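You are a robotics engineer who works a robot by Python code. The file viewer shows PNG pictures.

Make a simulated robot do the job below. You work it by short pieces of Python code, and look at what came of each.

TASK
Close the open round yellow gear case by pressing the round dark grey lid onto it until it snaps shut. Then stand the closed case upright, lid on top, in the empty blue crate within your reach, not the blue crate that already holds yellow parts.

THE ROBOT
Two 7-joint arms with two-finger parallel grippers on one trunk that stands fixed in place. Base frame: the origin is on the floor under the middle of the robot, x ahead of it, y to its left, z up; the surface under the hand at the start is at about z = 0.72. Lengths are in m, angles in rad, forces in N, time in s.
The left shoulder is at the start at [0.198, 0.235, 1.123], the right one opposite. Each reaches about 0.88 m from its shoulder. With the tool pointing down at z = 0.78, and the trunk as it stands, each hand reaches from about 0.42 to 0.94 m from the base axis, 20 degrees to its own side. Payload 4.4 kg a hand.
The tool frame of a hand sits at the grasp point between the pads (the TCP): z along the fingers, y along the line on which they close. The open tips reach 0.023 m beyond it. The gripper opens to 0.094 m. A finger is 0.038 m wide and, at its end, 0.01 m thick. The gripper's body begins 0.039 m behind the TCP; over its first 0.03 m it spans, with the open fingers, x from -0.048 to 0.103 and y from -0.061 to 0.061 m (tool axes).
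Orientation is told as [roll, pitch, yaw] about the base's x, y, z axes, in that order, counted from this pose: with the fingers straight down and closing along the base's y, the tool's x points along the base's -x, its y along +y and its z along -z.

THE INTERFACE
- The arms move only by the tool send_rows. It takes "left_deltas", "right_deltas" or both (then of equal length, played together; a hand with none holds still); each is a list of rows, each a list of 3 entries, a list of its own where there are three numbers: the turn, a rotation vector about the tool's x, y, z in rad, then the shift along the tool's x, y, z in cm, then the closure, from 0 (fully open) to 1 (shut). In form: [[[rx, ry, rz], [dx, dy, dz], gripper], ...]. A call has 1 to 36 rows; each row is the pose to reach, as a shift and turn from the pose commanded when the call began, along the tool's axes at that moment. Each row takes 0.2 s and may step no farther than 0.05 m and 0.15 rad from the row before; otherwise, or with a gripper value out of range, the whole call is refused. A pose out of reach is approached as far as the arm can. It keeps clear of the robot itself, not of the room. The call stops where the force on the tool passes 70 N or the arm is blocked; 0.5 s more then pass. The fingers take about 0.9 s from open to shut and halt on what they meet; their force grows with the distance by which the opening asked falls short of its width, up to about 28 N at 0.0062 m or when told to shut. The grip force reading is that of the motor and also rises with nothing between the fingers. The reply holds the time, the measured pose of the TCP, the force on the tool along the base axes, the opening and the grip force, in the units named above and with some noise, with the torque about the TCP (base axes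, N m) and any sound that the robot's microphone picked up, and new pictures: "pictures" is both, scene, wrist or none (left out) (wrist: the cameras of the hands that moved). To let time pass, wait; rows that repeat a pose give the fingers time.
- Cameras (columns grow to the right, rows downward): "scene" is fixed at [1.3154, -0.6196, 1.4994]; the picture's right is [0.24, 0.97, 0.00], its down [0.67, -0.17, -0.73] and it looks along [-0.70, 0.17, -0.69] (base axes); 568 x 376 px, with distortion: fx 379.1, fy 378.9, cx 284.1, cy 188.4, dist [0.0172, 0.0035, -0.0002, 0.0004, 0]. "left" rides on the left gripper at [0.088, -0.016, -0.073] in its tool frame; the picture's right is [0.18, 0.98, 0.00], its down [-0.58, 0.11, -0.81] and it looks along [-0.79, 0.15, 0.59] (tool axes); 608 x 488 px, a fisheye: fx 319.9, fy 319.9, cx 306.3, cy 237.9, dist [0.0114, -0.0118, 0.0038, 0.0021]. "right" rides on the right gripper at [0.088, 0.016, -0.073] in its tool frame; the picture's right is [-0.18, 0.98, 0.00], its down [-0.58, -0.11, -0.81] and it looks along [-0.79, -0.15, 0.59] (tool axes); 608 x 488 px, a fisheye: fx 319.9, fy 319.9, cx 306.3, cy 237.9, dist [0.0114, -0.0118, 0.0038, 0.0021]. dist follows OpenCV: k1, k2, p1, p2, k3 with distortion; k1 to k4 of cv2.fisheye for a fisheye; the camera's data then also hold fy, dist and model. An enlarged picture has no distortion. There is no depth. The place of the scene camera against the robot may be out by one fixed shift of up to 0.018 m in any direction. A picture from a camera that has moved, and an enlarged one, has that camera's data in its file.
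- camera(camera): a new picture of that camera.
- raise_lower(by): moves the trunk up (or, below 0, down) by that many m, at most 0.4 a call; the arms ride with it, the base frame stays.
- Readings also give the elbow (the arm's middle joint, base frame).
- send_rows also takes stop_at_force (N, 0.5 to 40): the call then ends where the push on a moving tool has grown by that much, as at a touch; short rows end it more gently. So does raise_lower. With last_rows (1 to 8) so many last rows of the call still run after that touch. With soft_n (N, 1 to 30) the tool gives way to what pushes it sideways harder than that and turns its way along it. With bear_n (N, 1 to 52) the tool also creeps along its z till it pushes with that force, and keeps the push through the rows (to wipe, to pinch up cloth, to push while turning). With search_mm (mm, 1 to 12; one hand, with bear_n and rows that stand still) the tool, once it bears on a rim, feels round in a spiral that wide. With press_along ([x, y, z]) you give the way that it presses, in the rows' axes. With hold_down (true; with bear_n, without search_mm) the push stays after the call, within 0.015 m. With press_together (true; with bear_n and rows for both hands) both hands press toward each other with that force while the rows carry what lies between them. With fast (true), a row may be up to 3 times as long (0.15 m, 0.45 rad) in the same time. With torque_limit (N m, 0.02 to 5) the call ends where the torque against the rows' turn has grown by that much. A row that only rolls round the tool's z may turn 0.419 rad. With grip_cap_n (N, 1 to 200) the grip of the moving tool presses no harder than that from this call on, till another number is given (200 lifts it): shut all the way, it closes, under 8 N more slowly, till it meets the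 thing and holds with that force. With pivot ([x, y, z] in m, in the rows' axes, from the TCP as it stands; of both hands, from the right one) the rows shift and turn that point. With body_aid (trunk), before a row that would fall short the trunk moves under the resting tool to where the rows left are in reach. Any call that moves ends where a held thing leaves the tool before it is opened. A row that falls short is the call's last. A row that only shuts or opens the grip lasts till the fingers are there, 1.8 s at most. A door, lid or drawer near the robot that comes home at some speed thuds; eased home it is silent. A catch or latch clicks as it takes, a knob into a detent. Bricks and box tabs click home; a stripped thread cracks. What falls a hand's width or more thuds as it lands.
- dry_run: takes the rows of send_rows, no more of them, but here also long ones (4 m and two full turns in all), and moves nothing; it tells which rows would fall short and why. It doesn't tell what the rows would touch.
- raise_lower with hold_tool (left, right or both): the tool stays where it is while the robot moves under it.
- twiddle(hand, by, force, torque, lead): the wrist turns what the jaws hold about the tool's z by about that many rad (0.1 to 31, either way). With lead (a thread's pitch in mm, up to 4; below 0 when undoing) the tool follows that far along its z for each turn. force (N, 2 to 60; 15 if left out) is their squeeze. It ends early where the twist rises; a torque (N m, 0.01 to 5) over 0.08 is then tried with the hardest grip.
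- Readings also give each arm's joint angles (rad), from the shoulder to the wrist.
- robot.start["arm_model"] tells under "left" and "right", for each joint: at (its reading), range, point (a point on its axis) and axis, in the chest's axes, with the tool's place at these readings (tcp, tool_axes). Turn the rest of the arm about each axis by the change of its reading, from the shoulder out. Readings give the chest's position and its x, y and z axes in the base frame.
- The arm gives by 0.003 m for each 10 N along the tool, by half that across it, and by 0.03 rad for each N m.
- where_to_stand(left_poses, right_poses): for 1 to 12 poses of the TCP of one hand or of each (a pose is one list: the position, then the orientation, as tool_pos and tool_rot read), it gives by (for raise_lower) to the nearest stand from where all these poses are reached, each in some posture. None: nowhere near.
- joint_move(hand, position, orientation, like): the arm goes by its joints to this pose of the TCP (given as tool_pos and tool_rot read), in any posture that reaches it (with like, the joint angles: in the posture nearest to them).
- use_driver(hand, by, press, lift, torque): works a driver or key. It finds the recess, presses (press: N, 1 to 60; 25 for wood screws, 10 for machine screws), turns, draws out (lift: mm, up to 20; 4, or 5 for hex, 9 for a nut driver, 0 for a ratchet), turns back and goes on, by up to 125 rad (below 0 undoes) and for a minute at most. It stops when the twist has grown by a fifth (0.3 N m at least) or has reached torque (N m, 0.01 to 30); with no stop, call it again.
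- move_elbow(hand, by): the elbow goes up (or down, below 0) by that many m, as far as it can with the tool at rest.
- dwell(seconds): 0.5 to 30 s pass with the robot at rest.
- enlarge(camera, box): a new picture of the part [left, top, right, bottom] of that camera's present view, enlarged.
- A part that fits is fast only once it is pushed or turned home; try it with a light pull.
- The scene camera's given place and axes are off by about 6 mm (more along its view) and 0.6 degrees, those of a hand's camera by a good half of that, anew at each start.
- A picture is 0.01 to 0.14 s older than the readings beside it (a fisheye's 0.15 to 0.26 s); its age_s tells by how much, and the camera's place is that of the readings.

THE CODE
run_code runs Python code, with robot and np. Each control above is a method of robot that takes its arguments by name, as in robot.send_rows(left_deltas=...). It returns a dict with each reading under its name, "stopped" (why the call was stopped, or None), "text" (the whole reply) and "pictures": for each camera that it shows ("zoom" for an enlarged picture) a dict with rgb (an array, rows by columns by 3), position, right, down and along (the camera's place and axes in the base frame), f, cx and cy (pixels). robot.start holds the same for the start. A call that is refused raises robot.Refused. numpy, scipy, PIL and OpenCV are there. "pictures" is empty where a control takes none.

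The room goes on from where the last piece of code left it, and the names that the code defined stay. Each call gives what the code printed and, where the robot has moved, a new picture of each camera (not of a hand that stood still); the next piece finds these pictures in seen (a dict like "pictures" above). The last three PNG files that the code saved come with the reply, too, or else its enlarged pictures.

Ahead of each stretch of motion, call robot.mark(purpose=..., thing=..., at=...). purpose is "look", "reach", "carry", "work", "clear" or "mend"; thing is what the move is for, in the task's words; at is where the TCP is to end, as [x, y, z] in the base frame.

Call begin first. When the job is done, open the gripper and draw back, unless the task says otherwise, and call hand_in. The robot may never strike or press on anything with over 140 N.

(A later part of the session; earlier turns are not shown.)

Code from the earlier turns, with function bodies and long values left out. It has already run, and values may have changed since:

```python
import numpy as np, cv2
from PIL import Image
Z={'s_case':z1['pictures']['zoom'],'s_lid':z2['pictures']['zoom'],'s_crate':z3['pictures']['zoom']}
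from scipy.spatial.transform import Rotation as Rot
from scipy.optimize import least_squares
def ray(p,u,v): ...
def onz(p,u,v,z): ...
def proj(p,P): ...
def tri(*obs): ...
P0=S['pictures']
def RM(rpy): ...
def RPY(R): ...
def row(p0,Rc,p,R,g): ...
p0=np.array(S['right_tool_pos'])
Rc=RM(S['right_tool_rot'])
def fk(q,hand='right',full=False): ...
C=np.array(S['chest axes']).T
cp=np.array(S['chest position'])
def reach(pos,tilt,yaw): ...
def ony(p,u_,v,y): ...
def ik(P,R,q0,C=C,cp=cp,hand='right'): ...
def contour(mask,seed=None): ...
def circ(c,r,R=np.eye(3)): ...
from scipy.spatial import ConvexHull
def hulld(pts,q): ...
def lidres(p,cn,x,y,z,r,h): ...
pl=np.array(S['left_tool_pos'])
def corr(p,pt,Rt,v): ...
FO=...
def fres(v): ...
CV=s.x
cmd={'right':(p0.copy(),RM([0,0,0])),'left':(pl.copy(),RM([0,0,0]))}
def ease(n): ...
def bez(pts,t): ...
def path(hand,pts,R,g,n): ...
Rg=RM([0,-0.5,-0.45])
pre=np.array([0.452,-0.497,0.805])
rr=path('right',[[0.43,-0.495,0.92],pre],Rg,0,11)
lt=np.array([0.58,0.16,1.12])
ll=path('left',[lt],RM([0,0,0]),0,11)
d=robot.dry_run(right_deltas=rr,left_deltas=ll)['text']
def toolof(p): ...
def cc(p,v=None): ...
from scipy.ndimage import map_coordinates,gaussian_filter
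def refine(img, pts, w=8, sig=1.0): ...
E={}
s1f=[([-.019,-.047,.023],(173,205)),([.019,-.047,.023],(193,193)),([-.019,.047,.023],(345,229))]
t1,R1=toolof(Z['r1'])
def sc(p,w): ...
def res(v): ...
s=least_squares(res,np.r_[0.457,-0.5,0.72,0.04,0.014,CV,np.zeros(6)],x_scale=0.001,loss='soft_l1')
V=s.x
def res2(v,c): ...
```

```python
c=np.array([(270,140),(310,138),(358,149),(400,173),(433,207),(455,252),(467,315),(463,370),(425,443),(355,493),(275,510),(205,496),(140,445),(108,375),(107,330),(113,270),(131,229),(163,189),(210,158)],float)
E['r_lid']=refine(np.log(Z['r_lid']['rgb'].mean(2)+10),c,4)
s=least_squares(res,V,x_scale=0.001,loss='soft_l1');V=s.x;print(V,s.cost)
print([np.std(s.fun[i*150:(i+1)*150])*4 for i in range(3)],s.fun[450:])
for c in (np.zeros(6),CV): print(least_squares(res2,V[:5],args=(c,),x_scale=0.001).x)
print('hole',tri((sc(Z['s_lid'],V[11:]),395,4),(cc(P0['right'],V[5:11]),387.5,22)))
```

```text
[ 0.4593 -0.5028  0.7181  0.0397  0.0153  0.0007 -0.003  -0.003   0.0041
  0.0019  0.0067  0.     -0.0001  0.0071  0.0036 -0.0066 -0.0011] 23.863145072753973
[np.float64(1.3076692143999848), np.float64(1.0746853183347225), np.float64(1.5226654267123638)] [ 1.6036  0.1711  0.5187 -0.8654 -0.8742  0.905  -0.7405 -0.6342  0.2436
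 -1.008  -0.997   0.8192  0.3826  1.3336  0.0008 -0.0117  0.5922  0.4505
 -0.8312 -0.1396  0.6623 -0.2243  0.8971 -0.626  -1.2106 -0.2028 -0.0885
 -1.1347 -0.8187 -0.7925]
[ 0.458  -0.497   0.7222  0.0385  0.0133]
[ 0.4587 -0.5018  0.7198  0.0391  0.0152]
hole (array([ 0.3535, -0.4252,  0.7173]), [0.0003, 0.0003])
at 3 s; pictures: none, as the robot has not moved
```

```python
CV=V[5:11].copy();SV=V[11:].copy()
g=np.array([0.4588,-0.5028,0.7512])
rr=path('right',[[0.459,-0.503,0.785],g],Rg,0,6);rr+= [[rr[-1][0],rr[-1][1],1.0]]
robot.mark(purpose='reach',thing='round dark grey lid',at=g.tolist())
r2=robot.send_rows(right_deltas=rr);print(r2['text']);cmd['right']=(g,Rg)
Z['r2']=robot.camera(camera='right')['pictures']['right']
Z['r2_lid']=robot.enlarge(camera='right',box=[160,50,470,280])['pictures']['zoom']
Z['s2']=robot.enlarge(camera='scene',box=[210,140,300,200])['pictures']['zoom']
```

```text
time_s: 5.5
left_tool_pos: [0.5804, 0.1594, 1.1209]
left_tool_rot: [0.001, 0.0, 0.002]
left_contact_force: [-0.4, 0.0, -0.5]
left_torque: [0.01, -0.01, -0.01]
left_opening: 0.094
left_gripper_force: 0.0
left_joint angles: [1.96, 1.237, -0.948, 2.072, 1.895, -1.824, 1.353]
left_elbow: [0.4773, 0.4769, 1.1863]
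right_tool_pos: [0.457, -0.5025, 0.7511]
right_tool_rot: [0.0, -0.499, -0.45]
right_contact_force: [0.2, -0.3, 0.1]
right_torque: [0.02, -0.04, 0.01]
right_opening: 0.0786
right_gripper_force: 28.9
right_joint angles: [-0.215, 1.136, 0.202, 2.206, 0.576, -1.077, 1.045]
right_elbow: [0.0789, -0.5871, 0.9792]
right joints allow a turn about the tool's z of: [3.142, -4.887]
trunk travel left (down, up): [-0.121, 0.267]
chest position: [0.1495, -0.0011, 1.1135]
chest axes: [[0.8881, 0.0, -0.4596], [0.0, 1.0, 0.0], [0.4596, 0.0, 0.8881]]
at 6 s; pictures: scene, right, 115_zoom.png, 116_zoom.png
```

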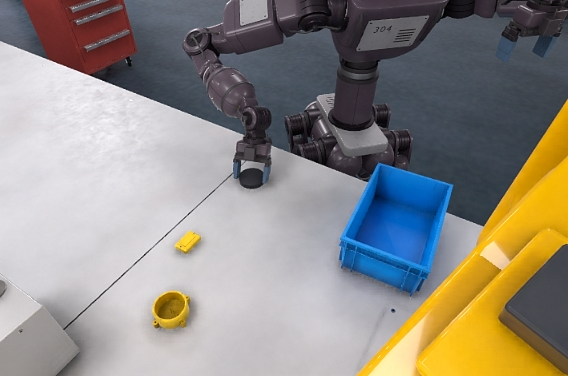

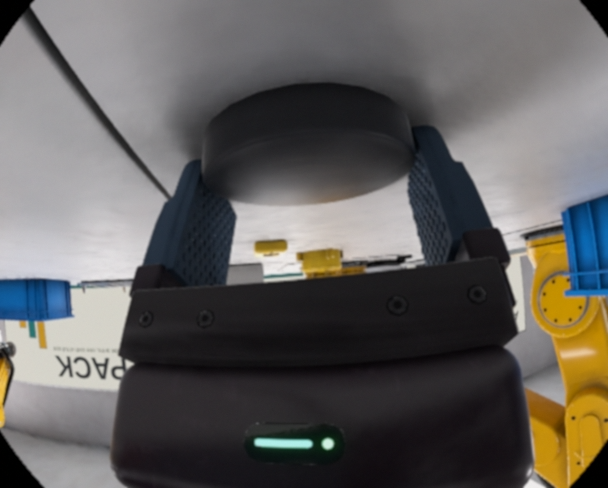

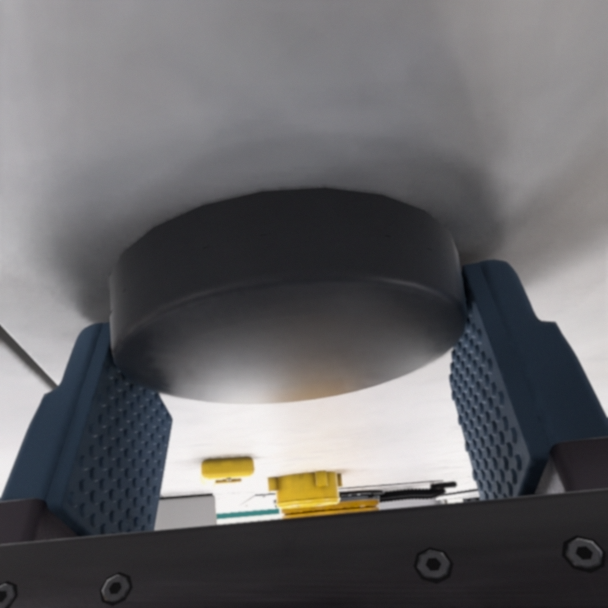

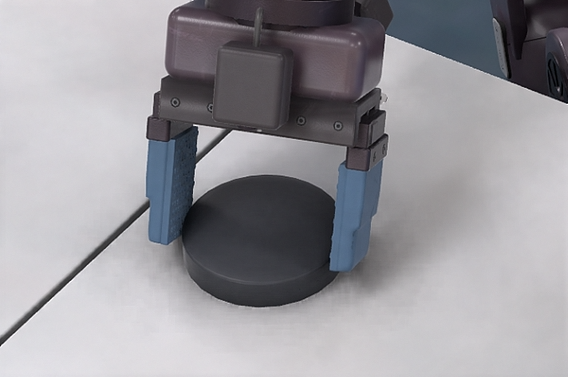

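```python
t2,R2=toolof(Z['r2_lid'])
c2=np.array([(111,275),(122,255),(158,227),(205,205),(262,191),(322,187),(380,195),(425,212),(455,241),(140,385),(200,399),(270,403),(340,394),(400,376),(440,354)],float)
s=least_squares(lambda v:lidres(cc(Z['r2_lid']),c2,v[0],v[1],v[2],0.0397,v[3]),[0.458,-0.503,0.718,0.015],x_scale=0.001);print(s.x,s.fun)
Yw=Rot.from_euler('z',-0.45).as_matrix()
print(t2,'lid bottom rel (fwd,left,up)',Yw.T@(s.x[:3]-t2))
c3=np.array([(265,175),(225,181),(200,196),(310,183),(330,195),(185,268),(200,288),(230,302),(262,306),(300,301),(330,284)],float)
s3=least_squares(lambda v:lidres(sc(Z['s2'],SV),c3,v[0],v[1],0.7181,0.0397,0.0153),[0.458,-0.503],x_scale=0.001);print(s3.x,s3.fun,Yw.T@(np.r_[s3.x,0.7181]-t2))
Rm=RM([0,-0.5,-0.70]);mid=np.array([0.72,-0.635,0.815])
rr=path('right',[[0.459,-0.503,0.82],[0.55,-0.52,0.825],mid],Rm,1,13)
d=robot.dry_run(right_deltas=rr)['text'];print(d)
if 'every row' in d:
    robot.mark(purpose='carry',thing='round dark grey lid',at=mid.tolist())
    r3=robot.send_rows(right_deltas=rr);print(r3['text']);cmd['right']=(mid,Rm)
```

```text
[ 0.4584 -0.5022  0.72    0.015 ] [ 0.3004 -0.1738 -1.6171 -0.3058  0.626   1.0423 -0.0197 -0.1502  0.7402
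  0.7274 -0.0867  1.9672  1.2529 -0.5539 -2.9986]
[ 0.4577 -0.5018  0.7508] lid bottom rel (fwd,left,up) [ 0.0008 -0.0001 -0.0308]
[ 0.4582 -0.5041] [-0.1034  1.4804  0.7984  0.1944  0.7089  1.0526  0.5835 -0.5405 -0.5537
  1.2904  1.8308] [ 0.0014 -0.0018 -0.0327]
every row is in reach
time_s: 8.1
left_tool_pos: [0.579, 0.1603, 1.123]
left_tool_rot: [0.001, -0.001, 0.002]
left_contact_force: [0.3, -0.2, 0.3]
left_torque: [-0.01, -0.05, 0.01]
left_opening: 0.094
left_gripper_force: 0.1
left_joint angles: [1.958, 1.237, -0.948, 2.07, 1.894, -1.822, 1.349]
left_elbow: [0.4783, 0.4771, 1.1897]
right_tool_pos: [0.6598, -0.5976, 0.819]
right_tool_rot: [-0.005, -0.497, -0.667]
right_contact_force: [-0.9, 0.3, 0.5]
right_torque: [0.04, -0.02, 0.0]
right_opening: 0.0133
right_gripper_force: 0.1
right_joint angles: [0.483, 1.271, -0.031, 1.628, 0.836, -1.244, 0.942]
right_elbow: [0.2554, -0.59, 0.9808]
right joints allow a turn about the tool's z of: [4.363, -4.189]
trunk travel left (down, up): [-0.121, 0.267]
chest position: [0.1489, 0.0002, 1.1143]
chest axes: [[0.8897, 0.0, -0.4566], [-0.0001, 1.0, -0.0001], [0.4566, 0.0002, 0.8897]]
heard: thud
stopped in row 11 (right hand): the held thing left the tool; the commanded pose is now the measured one
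at 8 s; pictures: scene, right
```

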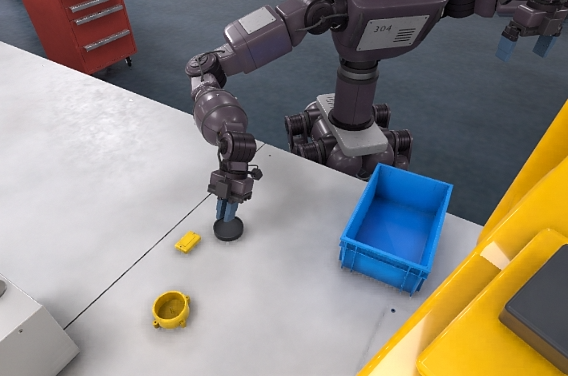

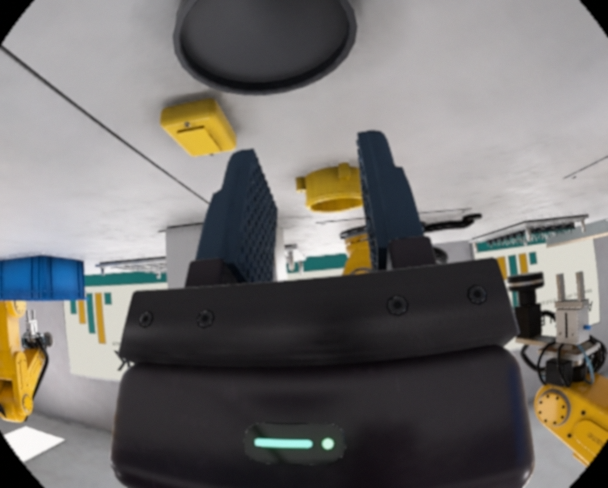

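```python
q=robot.camera(camera='right');Z['r3']=q['pictures']['right'];print(q['text'])
Z['s3']=robot.enlarge(camera='scene',box=[165,180,275,265])['pictures']['zoom']
Z['r3_lid']=robot.enlarge(camera='right',box=[160,0,370,120])['pictures']['zoom']
Z['r3_case']=robot.enlarge(camera='right',box=[280,140,390,240])['pictures']['zoom']
```

```text
taken
at 8 s; pictures: 122_zoom.png, 123_zoom.png, 124_zoom.png
```

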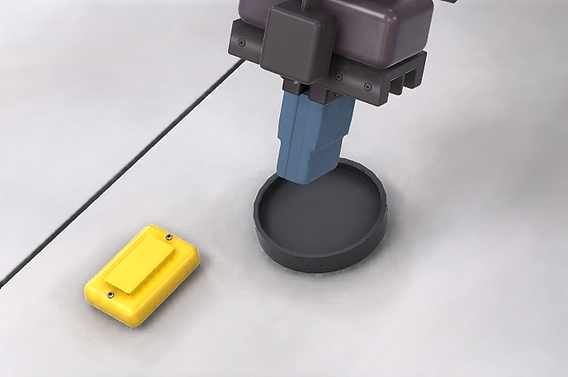

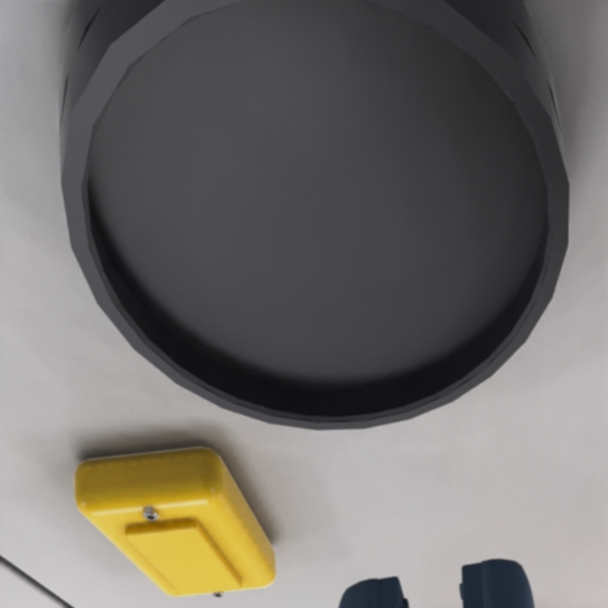

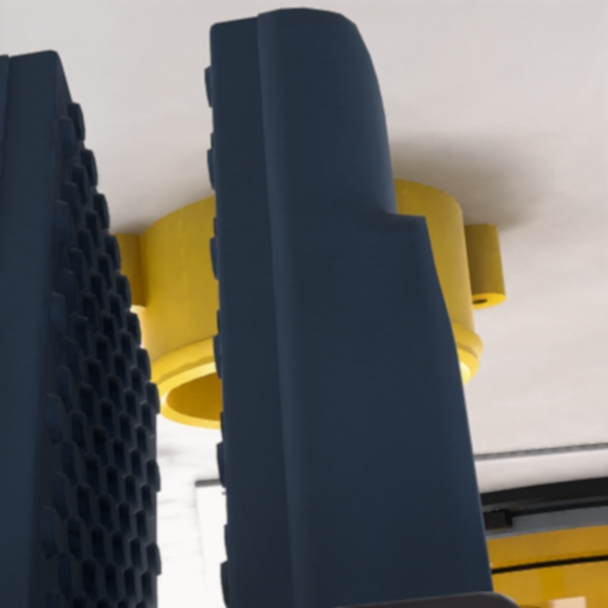

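```python
c=np.array([(60,140),(62,185),(72,250),(105,315),(170,379),(245,415),(325,430),(410,418),(490,378),(547,310),(568,245),(569,180),(560,105),(545,50),(66,75),(80,25)],float)
s=least_squares(lambda v:lidres(cc(Z['r3_lid']),c,v[0],v[1],v[2],0.0397,0.015),[0.62,-0.595,0.719],x_scale=0.001);print(s.x,s.fun)
c3=np.array([(253,210),(254,228),(262,249),(285,267),(318,273),(352,266),(377,248),(386,225),(387,203),(378,178),(358,163),(260,187)],float)
s3=least_squares(lambda v:lidres(sc(Z['s3'],SV),c3,v[0],v[1],0.7185,0.0397,0.015),[0.62,-0.595],x_scale=0.001);print(s3.x,s3.fun)
# did the fingers splay in the hold?
p=cc(Z['r2_lid'])
for (uu,vv),x in (((108,323),.019),((463,265),.019),((172,418),-.019),((450,378),-.019)):
    o,d=ray(p,uu,vv);o=R2.T@(o-t2);d=R2.T@d;print(o+d*(0.023-o[2])/d[2])
print('small part',onz(sc(Z['s3'],SV),141,266,0.733),onz(sc(P0['scene'],SV),188,240,0.733))
psi=2.0;fd=np.array([np.cos(psi),np.sin(psi),0]);H=np.array([0.55,-0.44,0.85])
def RL(a): # left hand level, pointing at the lid; a = roll about its z
    z=-fd;y=np.array([0,0,-1.]);return np.array([np.cross(y,z),y,z]).T@Rot.from_rotvec([0,0,a]).as_matrix()
def sim(hand,q,poses,n=10):
    pc,Rk=fk(q,hand);pc=C@pc+cp;Rk=C@Rk
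    for P,R in poses:
        rv=Rot.from_matrix(Rk.T@R).as_rotvec()
        for t in np.linspace(0,1,n+1)[1:]: q,e=ik(pc+(P-pc)*t,Rk@Rot.from_rotvec(rv*t).as_matrix(),q,hand=hand)
        print(hand,q,round(e,4),'elbow',C@fk(q,hand,True)[2][3]+cp);pc,Rk=P,R
    return q
ql=np.array(r3['left_joint angles']);qr=np.array(r3['right_joint angles'])
sim('left',ql,[(H+0.11*fd,RL(0)),(H+0.03*fd,RL(0)),(H+0.03*fd,RL(-1.57)),(H+0.03*fd,RL(-3.14))])
sim('right',qr,[(np.array([0.62,-0.595,0.743]),RM([0,0,1.5])),(H+[0,0,0.017],RM([0,0,psi])),(H+[0,0,0.012],RM([0,-0.5,psi])),(mid,RM([0,-0.5,-0.5]))])
pc,Rk=cmd['left']
for sg in (-1,1):
  print(robot.dry_run(left_deltas=[row(pc,Rk,P,R,0.55) for P,R in [(H+0.11*fd,RL(0)),(H+0.03*fd,RL(0)),(H+0.03*fd,RL(sg*1.57)),(H+0.03*fd,RL(sg*3.14))]])['text'])
```

```text
[ 0.6436 -0.6005  0.7223] [ 3.8713  2.1405  3.2293  2.7859  1.5737 -1.0079 -1.2784 -3.1622 -1.9912
 -0.9588 -0.183   1.7898  2.2172  0.2926 -1.7777 -7.2997]
[ 0.6405 -0.6015] [ 0.4929  1.7321  0.5906 -0.1568 -0.1506  0.9722  1.661  -0.3519  1.4385
  1.2014  0.8678  1.7451]
[ 0.0183 -0.0424  0.023 ]
[0.0184 0.04   0.023 ]
[-0.018  -0.0401  0.023 ]
[-0.0162  0.0397  0.023 ]
small part [ 0.6611 -0.7086  0.733 ] [ 0.661  -0.7078  0.733 ]
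left [ 0.9761 -0.0924 -0.982   1.5297 -0.2353 -0.3383  2.1269] 0.0 elbow [0.3437 0.1344 0.7812]
left [ 1.1059 -0.2848 -0.8828  1.1739 -0.2749 -0.2015  2.1369] 0.0 elbow [0.3524 0.0597 0.8215]
left [ 0.9686 -0.4014 -0.7028  1.1675  0.3614 -0.2095  2.8034] 0.0 elbow [0.3044 0.0372 0.8133]
left [ 1.2843 -0.1768 -1.1012  1.1806  2.4297  0.3094  2.8868] 0.0 elbow [0.4074 0.0758 0.8494]
right [ 0.6372  1.3395 -0.3591  1.3684  1.3515 -1.3146 -1.43  ] 0.0 elbow [ 0.2861 -0.5874  0.9993]
right [ 0.4703  1.6217 -0.198   2.0462  1.4844 -1.3681 -1.3829] 0.0 elbow [ 0.2561 -0.6098  1.1013]
right [ 0.4563  1.4898 -0.1272  1.8019  1.9222 -1.4813 -1.6793] 0.0 elbow [ 0.2528 -0.6073  1.0539]
right [ 0.7472  1.3403 -0.3247  1.3206  1.0509 -1.0256  0.6456] 0.0 elbow [ 0.3089 -0.5824  1.0083]
left hand would fall short: row 2, 3, 4 (row 2: the arm would meet the robot's body; short by 0.039 m and 0.0 rad; the last pose is in reach with the trunk moved by -0.05 m; with body_aid the robot looks for a place from which the rows are in reach)
left hand would fall short: row 2, 3 (row 2: the arm would meet the robot's body; short by 0.039 m and 0.0 rad; the last pose is in reach with the trunk moved by -0.05 m; with body_aid the robot looks for a place from which the rows are in reach)
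at 8 s; pictures: scene, right
```

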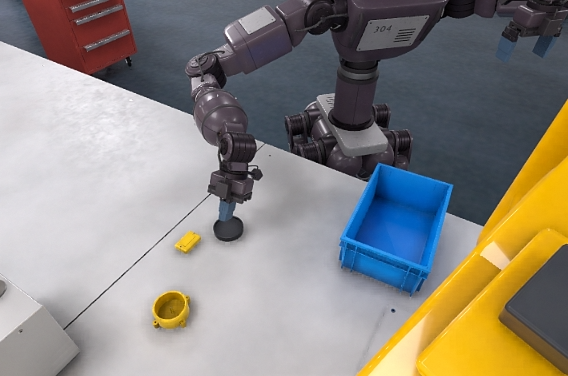

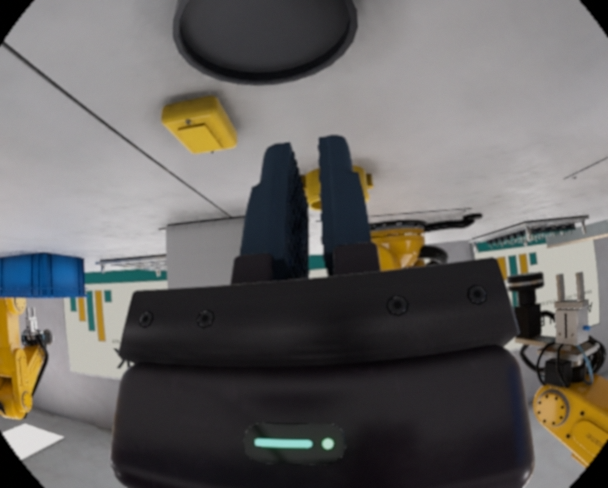

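```python
def frames(psi,t):
    Rr=RM([0,-t,psi]);f=-Rr[:,0];z=-f;y=Rr[:,2]
    return Rr,f,np.array([np.cross(y,z),y,z]).T
Rz=lambda a:Rot.from_rotvec([0,0,a]).as_matrix()
t3,R3=toolof(Z['r3']);cmd['right']=((t3+np.array(r3['right_tool_pos']))/2,RM(r3['right_tool_rot']));print(t3,RPY(R3))
for H in ([0.55,-0.44,0.84],[0.55,-0.41,0.85],[0.58,-0.43,0.85],[0.56,-0.38,0.88]):
  H=np.array(H)
  for psi in (1.7,2.0):
    Rr,f,RLf=frames(psi,0.5);pc,Rk=cmd['left'];pr,Rq=cmd['right']
    L=[(H+0.11*f,RLf),(H+0.03*f,RLf),(H+0.03*f,RLf@Rz(1.57)),(H+0.03*f,RLf@Rz(3.14)),(H+0.12*f,RLf@Rz(3.14))]
    Rp=[([0.641,-0.601,0.743],RM([0,0,1.4])),(H-0.017*Rr[:,2],Rr),(H-0.05*Rr[:,2]-0.02*f,RM([0,-1.0,psi])),(H-0.012*Rr[:,2],RM([0,-1.0,psi])),(H-0.012*Rr[:,2],RM([0,-1.0,psi]))]
    d=robot.dry_run(left_deltas=[row(pc,Rk,P,R,0.55) for P,R in L],right_deltas=[row(pr,Rq,P,R,0) for P,R in Rp])
    print(H,psi,d['text'])
print(d.keys())
H=np.array([0.55,-0.42,0.85]);Rr,f,RLf=frames(1.85,0.5)
sim('left',ql,[(H+0.11*f,RLf),(H+0.03*f,RLf),(H+0.03*f,RLf@Rz(1.57)),(H+0.03*f,RLf@Rz(3.14))])
```

```text
[ 0.6602 -0.5986  0.8177] [-0.0084 -0.4952 -0.6661]
[ 0.55 -0.44  0.84] 1.7 left hand would fall short: row 4 (row 4: the arm would meet the robot's body; short by 0.0 m and 0.122 rad; another posture of the arm reaches the last pose; with body_aid the robot looks for a place from which the rows are in reach)
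[ 0.55 -0.44  0.84] 2.0 left hand would fall short: row 4 (row 4: the arm would meet the robot's body; short by 0.0 m and 1.536 rad; another posture of the arm reaches the last pose; with body_aid the robot looks for a place from which the rows are in reach)
[ 0.55 -0.41  0.85] 1.7 left hand would fall short: row 4 (row 4: the arm would meet the robot's body; short by 0.0 m and 0.07 rad; another posture of the arm reaches the last pose; with body_aid the robot looks for a place from which the rows are in reach)
[ 0.55 -0.41  0.85] 2.0 left hand would fall short: row 4 (row 4: the arm would meet the robot's body; short by 0.0 m and 1.414 rad; another posture of the arm reaches the last pose; with body_aid the robot looks for a place from which the rows are in reach)
[ 0.58 -0.43  0.85] 1.7 left hand would fall short: row 4 (row 4: the arm would meet the robot's body; short by 0.0 m and 0.07 rad; another posture of the arm reaches the last pose; with body_aid the robot looks for a place from which the rows are in reach)
[ 0.58 -0.43  0.85] 2.0 left hand would fall short: row 4 (row 4: the arm would meet the robot's body; short by 0.0 m and 1.414 rad; another posture of the arm reaches the last pose; with body_aid the robot looks for a place from which the rows are in reach)
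[ 0.56 -0.38  0.88] 1.7 every row is in reach
[ 0.56 -0.38  0.88] 2.0 left hand would fall short: row 4 (row 4: the arm would meet the robot's body; short by 0.0 m and 1.484 rad; another posture of the arm reaches the last pose; with body_aid the robot looks for a place from which the rows are in reach)
dict_keys(['stopped', 'text', 'left hand would fall short', 'pictures'])
left [ 1.5448  0.1308 -1.1645  1.6499  0.5141 -0.8197  2.1569] 0.0 elbow [0.5072 0.1511 0.9246]
left [ 1.5887 -0.0399 -1.1986  1.3079  0.5414 -0.6509  2.0918] 0.0 elbow [0.4867 0.0884 0.9317]
left [ 2.0482  0.0145 -1.7137  1.3114  0.3439 -0.4129  1.44  ] 0.0 elbow [0.5255 0.0607 1.0774]
left [ 2.3879 -0.1054 -2.0993  1.3041 -0.168  -0.3735  0.9167] 0.0 elbow [0.4864 0.0012 1.172 ]
at 8 s; pictures: scene
```

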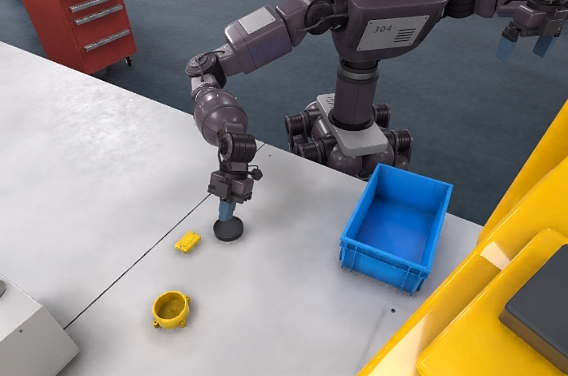

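```python
for H in ([0.54,-0.42,0.85],[0.53,-0.40,0.88]):
  H=np.array(H)
  for psi,t in ((1.5,0.5),(1.7,0.5),(1.9,0.5),(1.7,0.65)):
    Rr,f,RLf=frames(psi,t);pc,Rk=cmd['left']
    L=[(H+0.11*f,RLf),(H+0.03*f,RLf)]+[(H+0.03*f,RLf@Rz(np.pi*k/9)) for k in range(1,10)]
    d=robot.dry_run(left_deltas=[row(pc,Rk,P,R,0.55) for P,R in L])
    print(H,psi,t,d['text'][:150])
```

```text
[ 0.54 -0.42  0.85] 1.5 0.5 left hand would fall short: row 11 (row 11: the arm would meet the robot's body; short by 0.0 m and 4.695 rad; another posture of the arm reaches the 
[ 0.54 -0.42  0.85] 1.7 0.5 every row is in reach
[ 0.54 -0.42  0.85] 1.9 0.5 every row is in reach
[ 0.54 -0.42  0.85] 1.7 0.65 every row is in reach
[ 0.53 -0.4   0.88] 1.5 0.5 left hand would fall short: row 11 (row 11: the arm would meet the robot's body; short by 0.0 m and 4.451 rad; another posture of the arm reaches the 
[ 0.53 -0.4   0.88] 1.7 0.5 every row is in reach
[ 0.53 -0.4   0.88] 1.9 0.5 every row is in reach
[ 0.53 -0.4   0.88] 1.7 0.65 every row is in reach
at 8 s; pictures: scene
```

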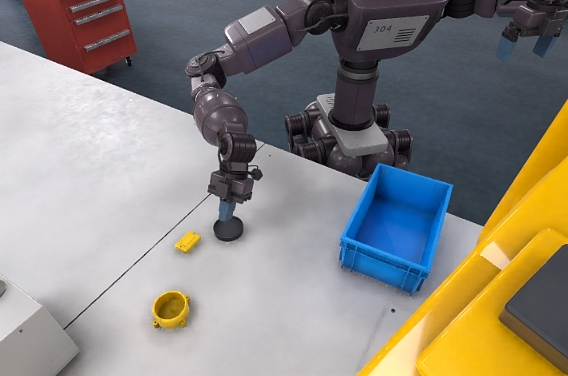

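```python
zz=robot.enlarge(camera='scene',box=[165,180,275,265])['pictures']['zoom']
a=(zz['rgb'].mean(2)<110)[195:285,240:400];b=(Z['s3']['rgb'].mean(2)<110)[195:285,240:400]
dd=np.argwhere(a).mean(0)-np.argwhere(b).mean(0);print('lid moved px',dd)
def ease(n,a=0.25):
    t=np.arange(1,n+1)/n;v=1/(1-a)
    return np.where(t<a,v*t*t/(2*a),np.where(t>1-a,1-v*(1-t)**2/(2*a),v*(t-a/2)))
H=np.array([0.54,-0.42,0.85]);psi=1.85;Rr,f,RLf=frames(psi,0.5)
g=np.array([0.6415,-0.6008,0.7436]);Rg2=RM([0,0,0.9]);n=18
pc,Rk=cmd['right'];rv=Rot.from_matrix(Rk.T@Rg2).as_rotvec()
tr=np.r_[ease(15,0.2),1,1,1]
rr=[row(pc,Rk,bez([pc,[0.635,-0.601,0.82],[0.6415,-0.6008,0.81],[0.6415,-0.6008,0.80],g],t),Rk@Rot.from_rotvec(rv*k).as_matrix(),0) for t,k in zip(ease(n,0.15),tr)]
lt=H+0.125*f
ll=path('left',[[0.53,-0.15,1.06],lt],RLf,0.55,n)
rr.append([rr[-1][0],rr[-1][1],1.0]);ll.append(ll[-1])
d=robot.dry_run(right_deltas=rr,left_deltas=ll)['text'];print(d)
if 'every row' in d and np.abs(dd).max()<2:
    robot.mark(purpose='mend',thing='round dark grey lid',at=g.tolist())
    r4=robot.send_rows(right_deltas=rr,left_deltas=ll,grip_cap_n=15);print(r4['text']);cmd['right']=(g,Rg2);cmd['left']=(lt,RLf)
    Z['r4_lid']=robot.enlarge(camera='right',box=[160,50,470,280])['pictures']['zoom']
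    Z['s4']=robot.enlarge(camera='scene',box=[165,180,275,265])['pictures']['zoom']
```

```text
lid moved px [-0.0116  0.0073]
every row is in reach
time_s: 13.5
left_tool_pos: [0.511, -0.316, 0.9112]
left_tool_rot: [-1.071, -0.004, 0.282]
left_contact_force: [0.3, -0.5, 0.3]
left_torque: [-0.01, 0.02, 0.0]
left_opening: 0.0425
left_gripper_force: 0.1
left_joint angles: [1.59, 0.176, -1.21, 1.731, 0.49, -0.845, 2.26]
left_elbow: [0.522, 0.1609, 0.9428]
right_tool_pos: [0.6416, -0.6005, 0.7427]
right_tool_rot: [0.001, 0.004, 0.9]
right_contact_force: [-0.2, -0.5, 0.2]
right_torque: [-0.02, 0.0, -0.01]
right_opening: 0.0789
right_gripper_force: 13.5
right_joint angles: [0.705, 1.279, -0.342, 1.286, 1.3, -1.37, -0.873]
right_elbow: [0.3067, -0.5754, 0.9838]
left joints allow a turn about the tool's z of: [2.094, -1.222]
right joints allow a turn about the tool's z of: [4.712, -2.094]
trunk travel left (down, up): [-0.121, 0.267]
chest position: [0.1493, 0.0, 1.1141]
chest axes: [[0.8893, 0.0, -0.4573], [0.0, 1.0, 0.0], [0.4573, 0.0, 0.8893]]
at 14 s; pictures: scene, right, left, 146_zoom.png, 149_zoom.png, 150_zoom.png
```

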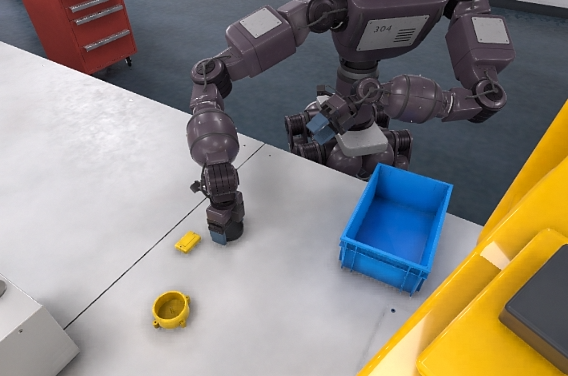

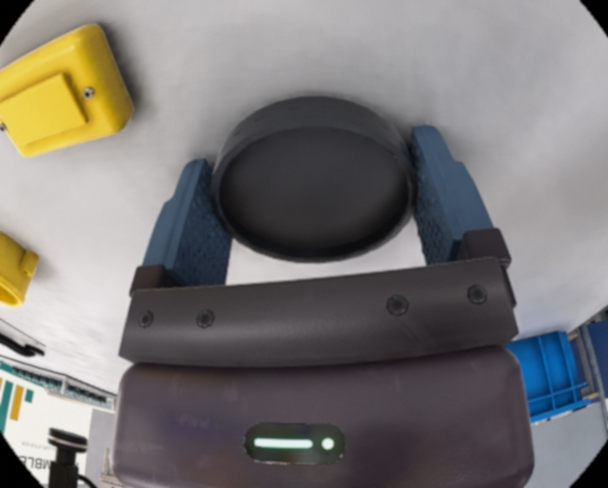

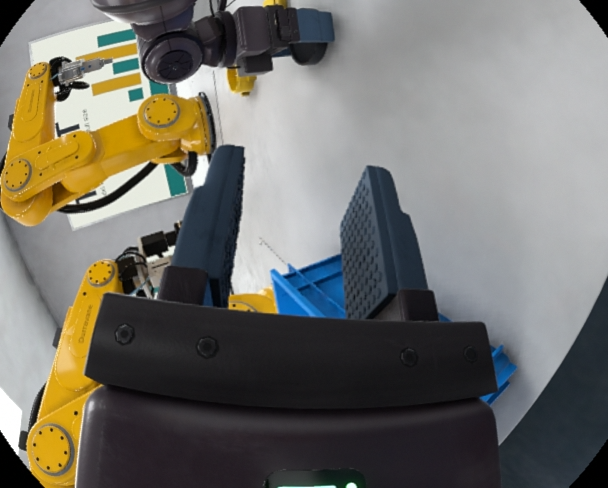

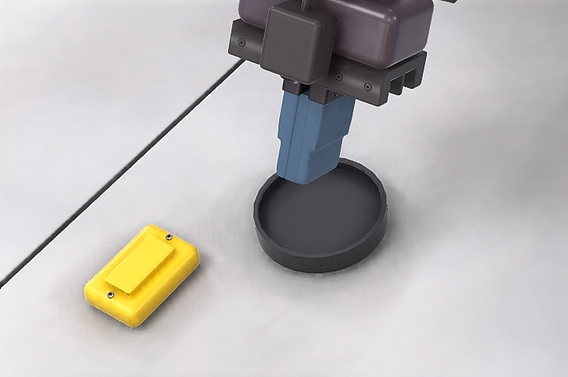

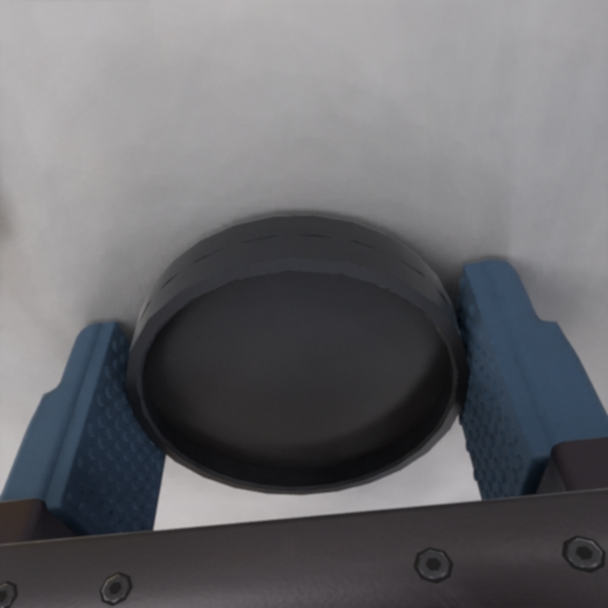

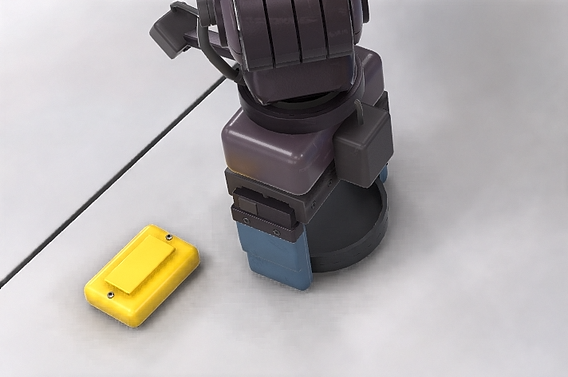

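```python
m=np.array([0.578,-0.495,0.775]);Rm=RM([0,-0.15,1.5])
rr=path('right',[g+[0,0,0.025],[0.61,-0.545,0.765],m],Rm,1,9)
robot.mark(purpose='mend',thing='round dark grey lid',at=m.tolist())
r5=robot.send_rows(right_deltas=rr);print(r5['text']);cmd['right']=(m,Rm)
Z['r5_lid']=robot.enlarge(camera='right',box=[160,50,470,280])['pictures']['zoom']
```

```text
time_s: 15.7
left_tool_pos: [0.5111, -0.3159, 0.9111]
left_tool_rot: [-1.071, -0.004, 0.282]
left_contact_force: [0.1, 0.3, -0.6]
left_torque: [0.05, 0.01, -0.01]
left_opening: 0.0425
left_gripper_force: 0.1
left_joint angles: [1.59, 0.176, -1.21, 1.731, 0.49, -0.843, 2.26]
left_elbow: [0.522, 0.1609, 0.9428]
right_tool_pos: [0.5775, -0.4943, 0.775]
right_tool_rot: [0.0, -0.156, 1.504]
right_contact_force: [-0.1, 0.3, 0.1]
right_torque: [0.03, 0.02, 0.0]
right_opening: 0.0785
right_gripper_force: 12.7
right_joint angles: [0.447, 1.396, -0.213, 1.742, 1.461, -1.299, -1.194]
right_elbow: [0.2496, -0.6026, 1.0168]
right joints allow a turn about the tool's z of: [4.189, -1.745]
trunk travel left (down, up): [-0.121, 0.267]
chest position: [0.1492, 0.0001, 1.1141]
chest axes: [[0.8894, 0.0, -0.4572], [0.0, 1.0, -0.0001], [0.4572, 0.0001, 0.8894]]
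at 16 s; pictures: scene, right, 153_zoom.png
```

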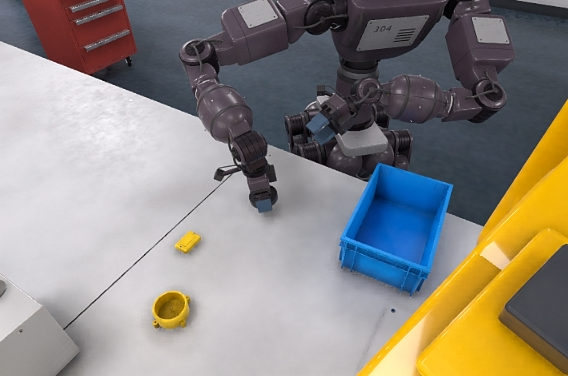

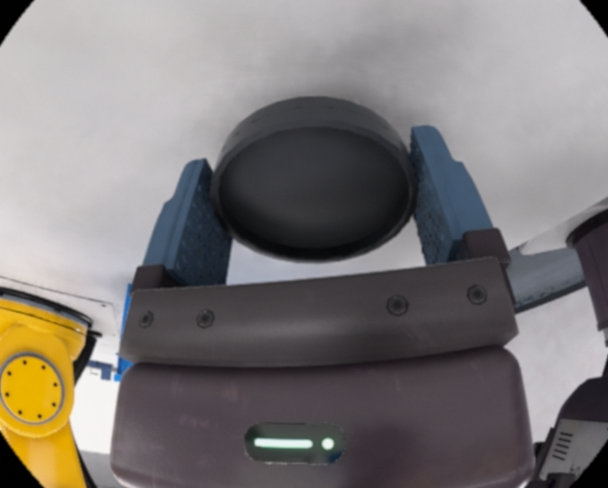

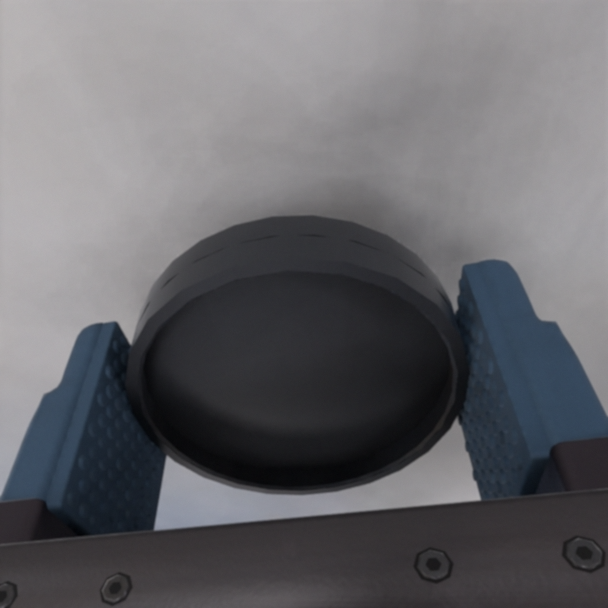

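```python
def fitlid(p,c,t,R,x0,tilt=False):
    # lid's middle in the tool frame; R: frame whose z is the lid's axis
    def rs(v):
        Rl=R@Rot.from_rotvec([0,v[3],0]).as_matrix() if tilt else R
        cen=t+R@v[:3];return hulld(proj(p,np.r_[circ(cen+0.0075*Rl[:,2],0.0395,Rl),circ(cen-0.0075*Rl[:,2],0.0395,Rl)]),c)
    s=least_squares(rs,x0,x_scale=0.001,loss='soft_l1');return s.x,s.fun.std()
t5,R5=toolof(Z['r5_lid'])
c5=np.array([(147,301),(167,266),(200,241),(243,222),(290,215),(340,220),(385,235),(425,266),(447,300),(170,457),(212,479),(270,493),(335,490),(395,470),(440,440)],float)
print(fitlid(cc(Z['r5_lid']),c5,t5,R5,[0,0,0.016]))
tH=H-0.016*Rr[:,2];lt=H+0.085*f
rr=path('right',[[0.55,-0.465,0.84],tH],Rr,1,7);ll=path('left',[lt],RLf,0.55,7)
d=robot.dry_run(right_deltas=rr,left_deltas=ll)['text'];print(d)
if 'every row' in d:
    robot.mark(purpose='mend',thing='round dark grey lid',at=tH.tolist())
    r6=robot.send_rows(right_deltas=rr,left_deltas=ll);print(r6['text']);cmd['right']=(tH,Rr);cmd['left']=(lt,RLf)
    Z['l6']=robot.enlarge(camera='left',box=[130,20,460,330])['pictures']['zoom']
    Z['s6']=robot.enlarge(camera='scene',box=[235,105,345,195])['pictures']['zoom']
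```

```text
(array([-0.0022, -0.0004,  0.0143]), np.float64(0.7668911261317743))
every row is in reach
time_s: 17.5
left_tool_pos: [0.5202, -0.3489, 0.8934]
left_tool_rot: [-1.071, -0.004, 0.282]
left_contact_force: [-0.5, 0.7, 0.9]
left_torque: [0.0, -0.01, 0.01]
left_opening: 0.0425
left_gripper_force: 0.0
left_joint angles: [1.602, 0.096, -1.23, 1.581, 0.489, -0.771, 2.241]
left_elbow: [0.5102, 0.1316, 0.9381]
right_tool_pos: [0.5419, -0.4272, 0.8637]
right_tool_rot: [-0.004, -0.5, 1.851]
right_contact_force: [-0.6, 0.7, -0.3]
right_torque: [0.01, -0.01, 0.0]
right_opening: 0.0785
right_gripper_force: 12.9
right_joint angles: [0.346, 1.459, -0.002, 1.88, 1.892, -1.422, -1.503]
right_elbow: [0.2355, -0.6119, 1.0455]
left joints allow a turn about the tool's z of: [1.396, -0.873]
right joints allow a turn about the tool's z of: [4.712, -1.571]
trunk travel left (down, up): [-0.121, 0.267]
chest position: [0.149, 0.0, 1.1141]
chest axes: [[0.8894, 0.0, -0.4571], [0.0, 1.0, 0.0], [0.4571, 0.0, 0.8894]]
at 17 s; pictures: scene, right, left, 157_zoom.png, 158_zoom.png
```

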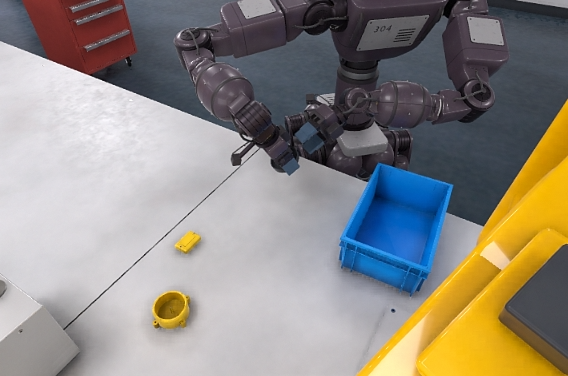

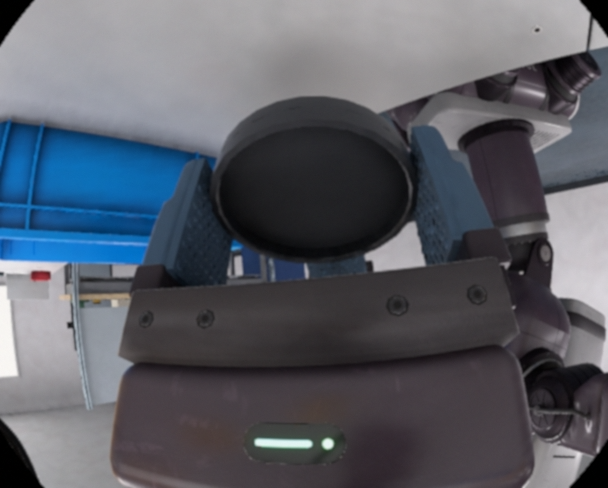

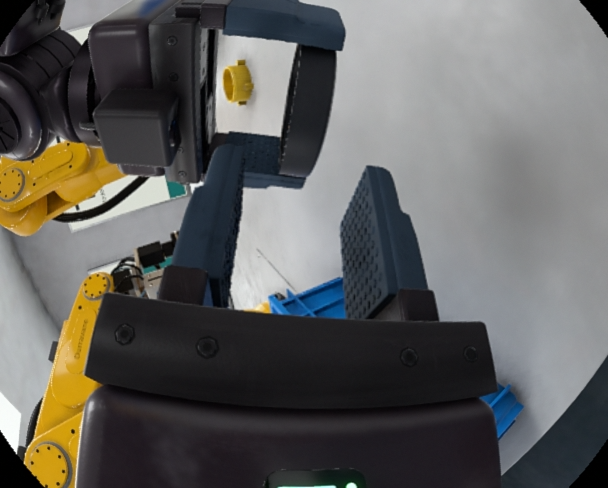

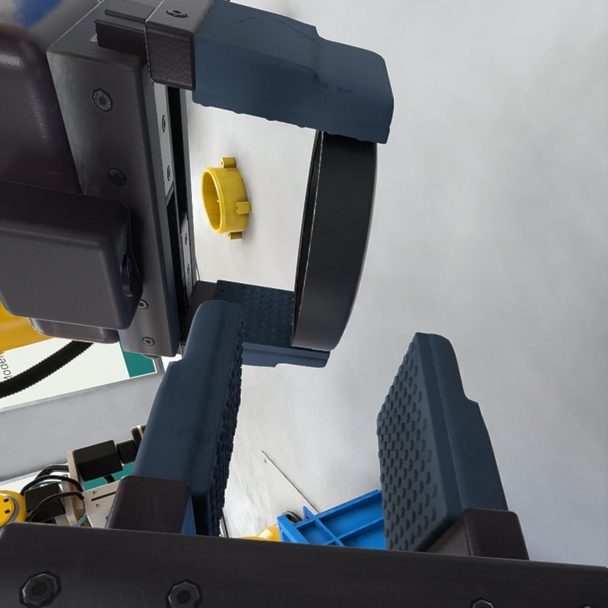

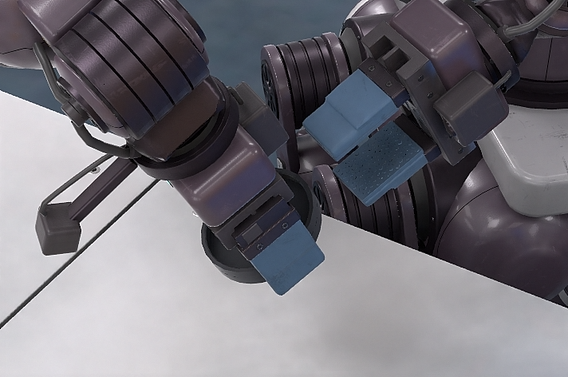

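```python
tr6=np.array(r6['right_tool_pos']);Rr6=RM(r6['right_tool_rot']);tl6=np.array(r6['left_tool_pos']);Rl6=RM(r6['left_tool_rot'])
Lc=tr6+Rr6@[-0.002,0,0.015];print(Lc,H,Rl6.T@(Lc-tl6))
# left camera mount from its finger corners
LO=[([.019,-.02125,.023],(243,304)),([.019,.02125,.023],(416,333)),([-.019,.02125,.023],(378,418))]
s=least_squares(lambda v:np.concatenate([(proj(corr(Z['l6'],tl6,Rl6,v),tl6+Rl6@np.array(x))[0]-o)/2 for x,o in LO]+[v[:3]/0.003,v[3:]/0.005]),np.zeros(6),x_scale=0.001);LV=s.x;print(LV,s.fun)
pL=corr(Z['l6'],tl6,Rl6,LV)
im=Z['l6']['rgb'].copy()
for sg in (-1,1):
    for x in proj(pL,circ(Lc+sg*0.0075*Rr6[:,2],0.0395,Rr6)): cv2.circle(im,(int(round(x[0])),int(round(x[1]))),1,(255,0,0),-1)
Image.fromarray(im).save('o.png')
pc,Rk=cmd['left'];pr,Rq=cmd['right'];lt2=Lc+0.030*f
L=[(lt2,RLf)]+[(lt2,RLf@Rz(np.pi*k/9)) for k in range(1,10)]
print(robot.dry_run(left_deltas=[row(pc,Rk,P,R,0.55) for P,R in L])['text'])
back=H-0.045*Rr[:,2]-0.03*f
Rp=[(pr,Rq)]+[(pr+(back-pr)*min(1,k/3),RM([0,-0.5-0.5*k/9,psi])) for k in range(1,10)]
print(robot.dry_run(left_deltas=[row(pc,Rk,P,R,0.55) for P,R in L],right_deltas=[row(pr,Rq,P,R,0) for P,R in Rp])['text'])
```

```text
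[ 0.5395 -0.4186  0.8515] [ 0.54 -0.42  0.85] [0.001  0.0021 0.0835]
[0.0007 0.0023 0.0067 0.0001 0.     0.0007] [ 1.4794  0.2347 -0.4504 -1.6178 -1.2475  1.3381  0.2477  0.7622  2.225
  0.0108  0.0057  0.1451]
every row is in reach
every row is in reach
at 17 s; pictures: scene, o.png
```

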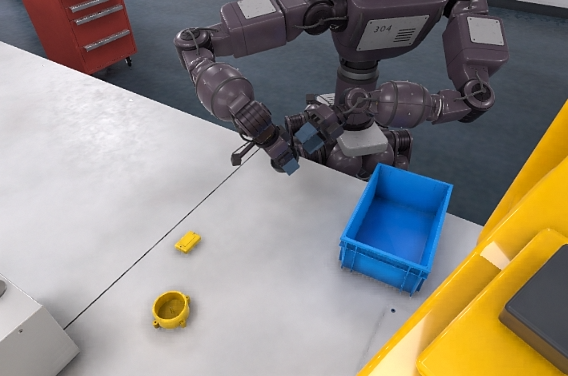

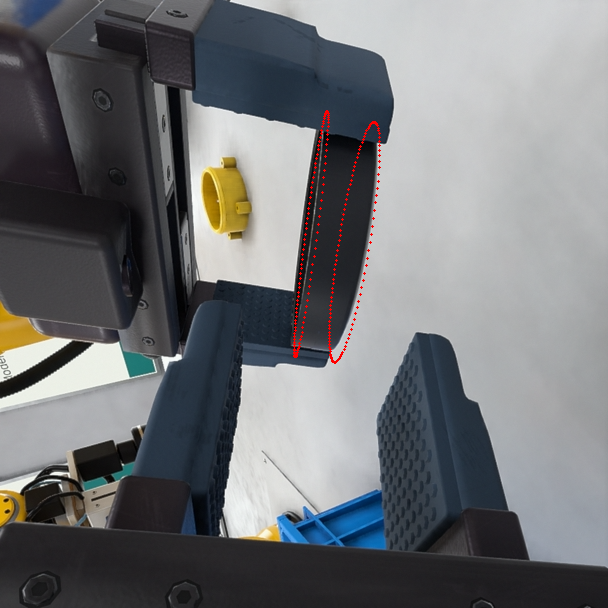

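```python
lt2=Lc+0.030*f-0.0005*Rr[:,2]+(cmd['left'][0]-tl6)
ll=path('left',[lt2],RLf,0.55,5);ll.append([ll[-1][0],ll[-1][1],1.0])
robot.mark(purpose='mend',thing='round dark grey lid',at=lt2.tolist())
r7=robot.send_rows(left_deltas=ll,grip_cap_n=20);print(r7['text']);cmd['left']=(lt2,RLf)
```

```text
time_s: 20.3
left_tool_pos: [0.5324, -0.3923, 0.8655]
left_tool_rot: [-1.071, -0.004, 0.282]
left_contact_force: [1.5, -0.5, 0.6]
left_torque: [0.02, 0.01, -0.03]
left_opening: 0.0165
left_gripper_force: 18.5
left_joint angles: [1.625, -0.017, -1.253, 1.356, 0.504, -0.66, 2.201]
left_elbow: [0.4958, 0.0889, 0.945]
right_tool_pos: [0.5418, -0.4276, 0.8634]
right_tool_rot: [-0.004, -0.498, 1.849]
right_contact_force: [-0.6, -0.3, 0.6]
right_torque: [-0.01, -0.02, 0.03]
right_opening: 0.0785
right_gripper_force: 13.1
right_joint angles: [0.346, 1.459, -0.003, 1.88, 1.89, -1.421, -1.503]
right_elbow: [0.2339, -0.6098, 1.0466]
left joints allow a turn about the tool's z of: [0.698, -0.524]
trunk travel left (down, up): [-0.121, 0.267]
chest position: [0.1492, 0.0, 1.1142]
chest axes: [[0.8894, 0.0, -0.4571], [0.0, 1.0, 0.0], [0.4571, 0.0, 0.8894]]
at 20 s; pictures: scene, left
```

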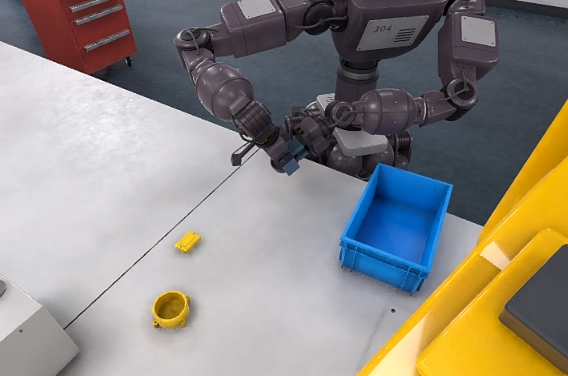

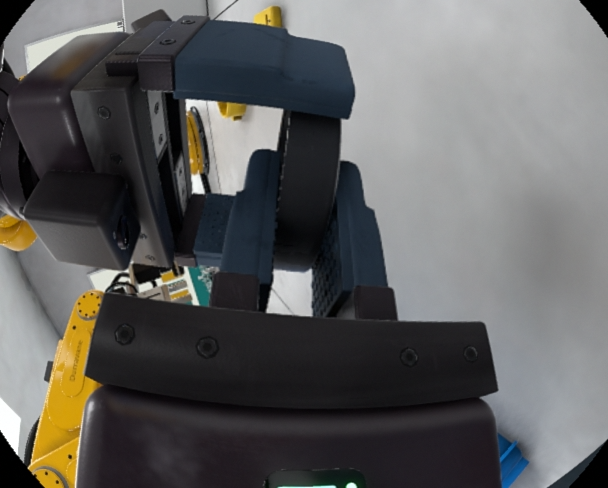

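```python
pc,Rk=cmd['left'];pr,Rq=cmd['right']
back=Lc-0.040*Rr[:,2]-0.022*f;Rb=RM([0,-1.0,psi])
an=np.r_[0,0,ease(11,0.2)*np.pi];tb=np.r_[0,ease(5,0.3),[1]*7];tt=np.r_[0,ease(12)]
ll=[[[0,0,float(a)],[0,0,0],1.0] for a in an]
rr=[row(pr,Rq,pr+(back-pr)*a,RM([0,-0.5-0.5*b,psi]),0) for a,b in zip(tb,tt)]
ll[-1][0][2]=3.141
d=robot.dry_run(right_deltas=rr,left_deltas=ll)['text'];print(d,np.diff(an).max())
if 'every row' in d:
    robot.mark(purpose='mend',thing='round dark grey lid',at=back.tolist())
    r8=robot.send_rows(right_deltas=rr,left_deltas=ll);print(r8['text']);cmd['right']=(back,Rb);cmd['left']=(pc,Rk@Rz(3.141))
    Z['r8']=robot.enlarge(camera='right',box=[160,20,470,280])['pictures']['zoom']
    Z['s8']=robot.enlarge(camera='scene',box=[225,110,345,205])['pictures']['zoom']
```

```text
every row is in reach 0.35699916518065855
time_s: 23.8
left_tool_pos: [0.5328, -0.3932, 0.8661]
left_tool_rot: [1.071, 0.0, -2.861]
left_contact_force: [-0.1, 1.0, 0.5]
left_torque: [-0.02, -0.02, -0.04]
left_opening: 0.0164
left_gripper_force: 18.4
left_joint angles: [1.888, 0.031, -1.534, 1.356, 0.449, -0.517, -0.475]
left_elbow: [0.5247, 0.0776, 1.0266]
right_tool_pos: [0.5489, -0.4555, 0.875]
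right_tool_rot: [-0.005, -1.0, 1.852]
right_contact_force: [0.4, -0.2, -0.5]
right_torque: [0.0, 0.0, 0.02]
right_opening: 0.0938
right_gripper_force: 0.1
right_joint angles: [0.415, 1.306, 0.026, 1.576, 2.262, -1.677, -1.702]
right_elbow: [0.2425, -0.5961, 0.9914]
left joints allow a turn about the tool's z of: [0.0, -1.222]
right joints allow a turn about the tool's z of: [5.061, -1.396]
trunk travel left (down, up): [-0.121, 0.267]
chest position: [0.1494, 0.0001, 1.1139]
chest axes: [[0.889, -0.0001, -0.458], [0.0, 1.0, -0.0001], [0.458, 0.0001, 0.889]]
at 24 s; pictures: scene, right, left, 167_zoom.png, 168_zoom.png
```

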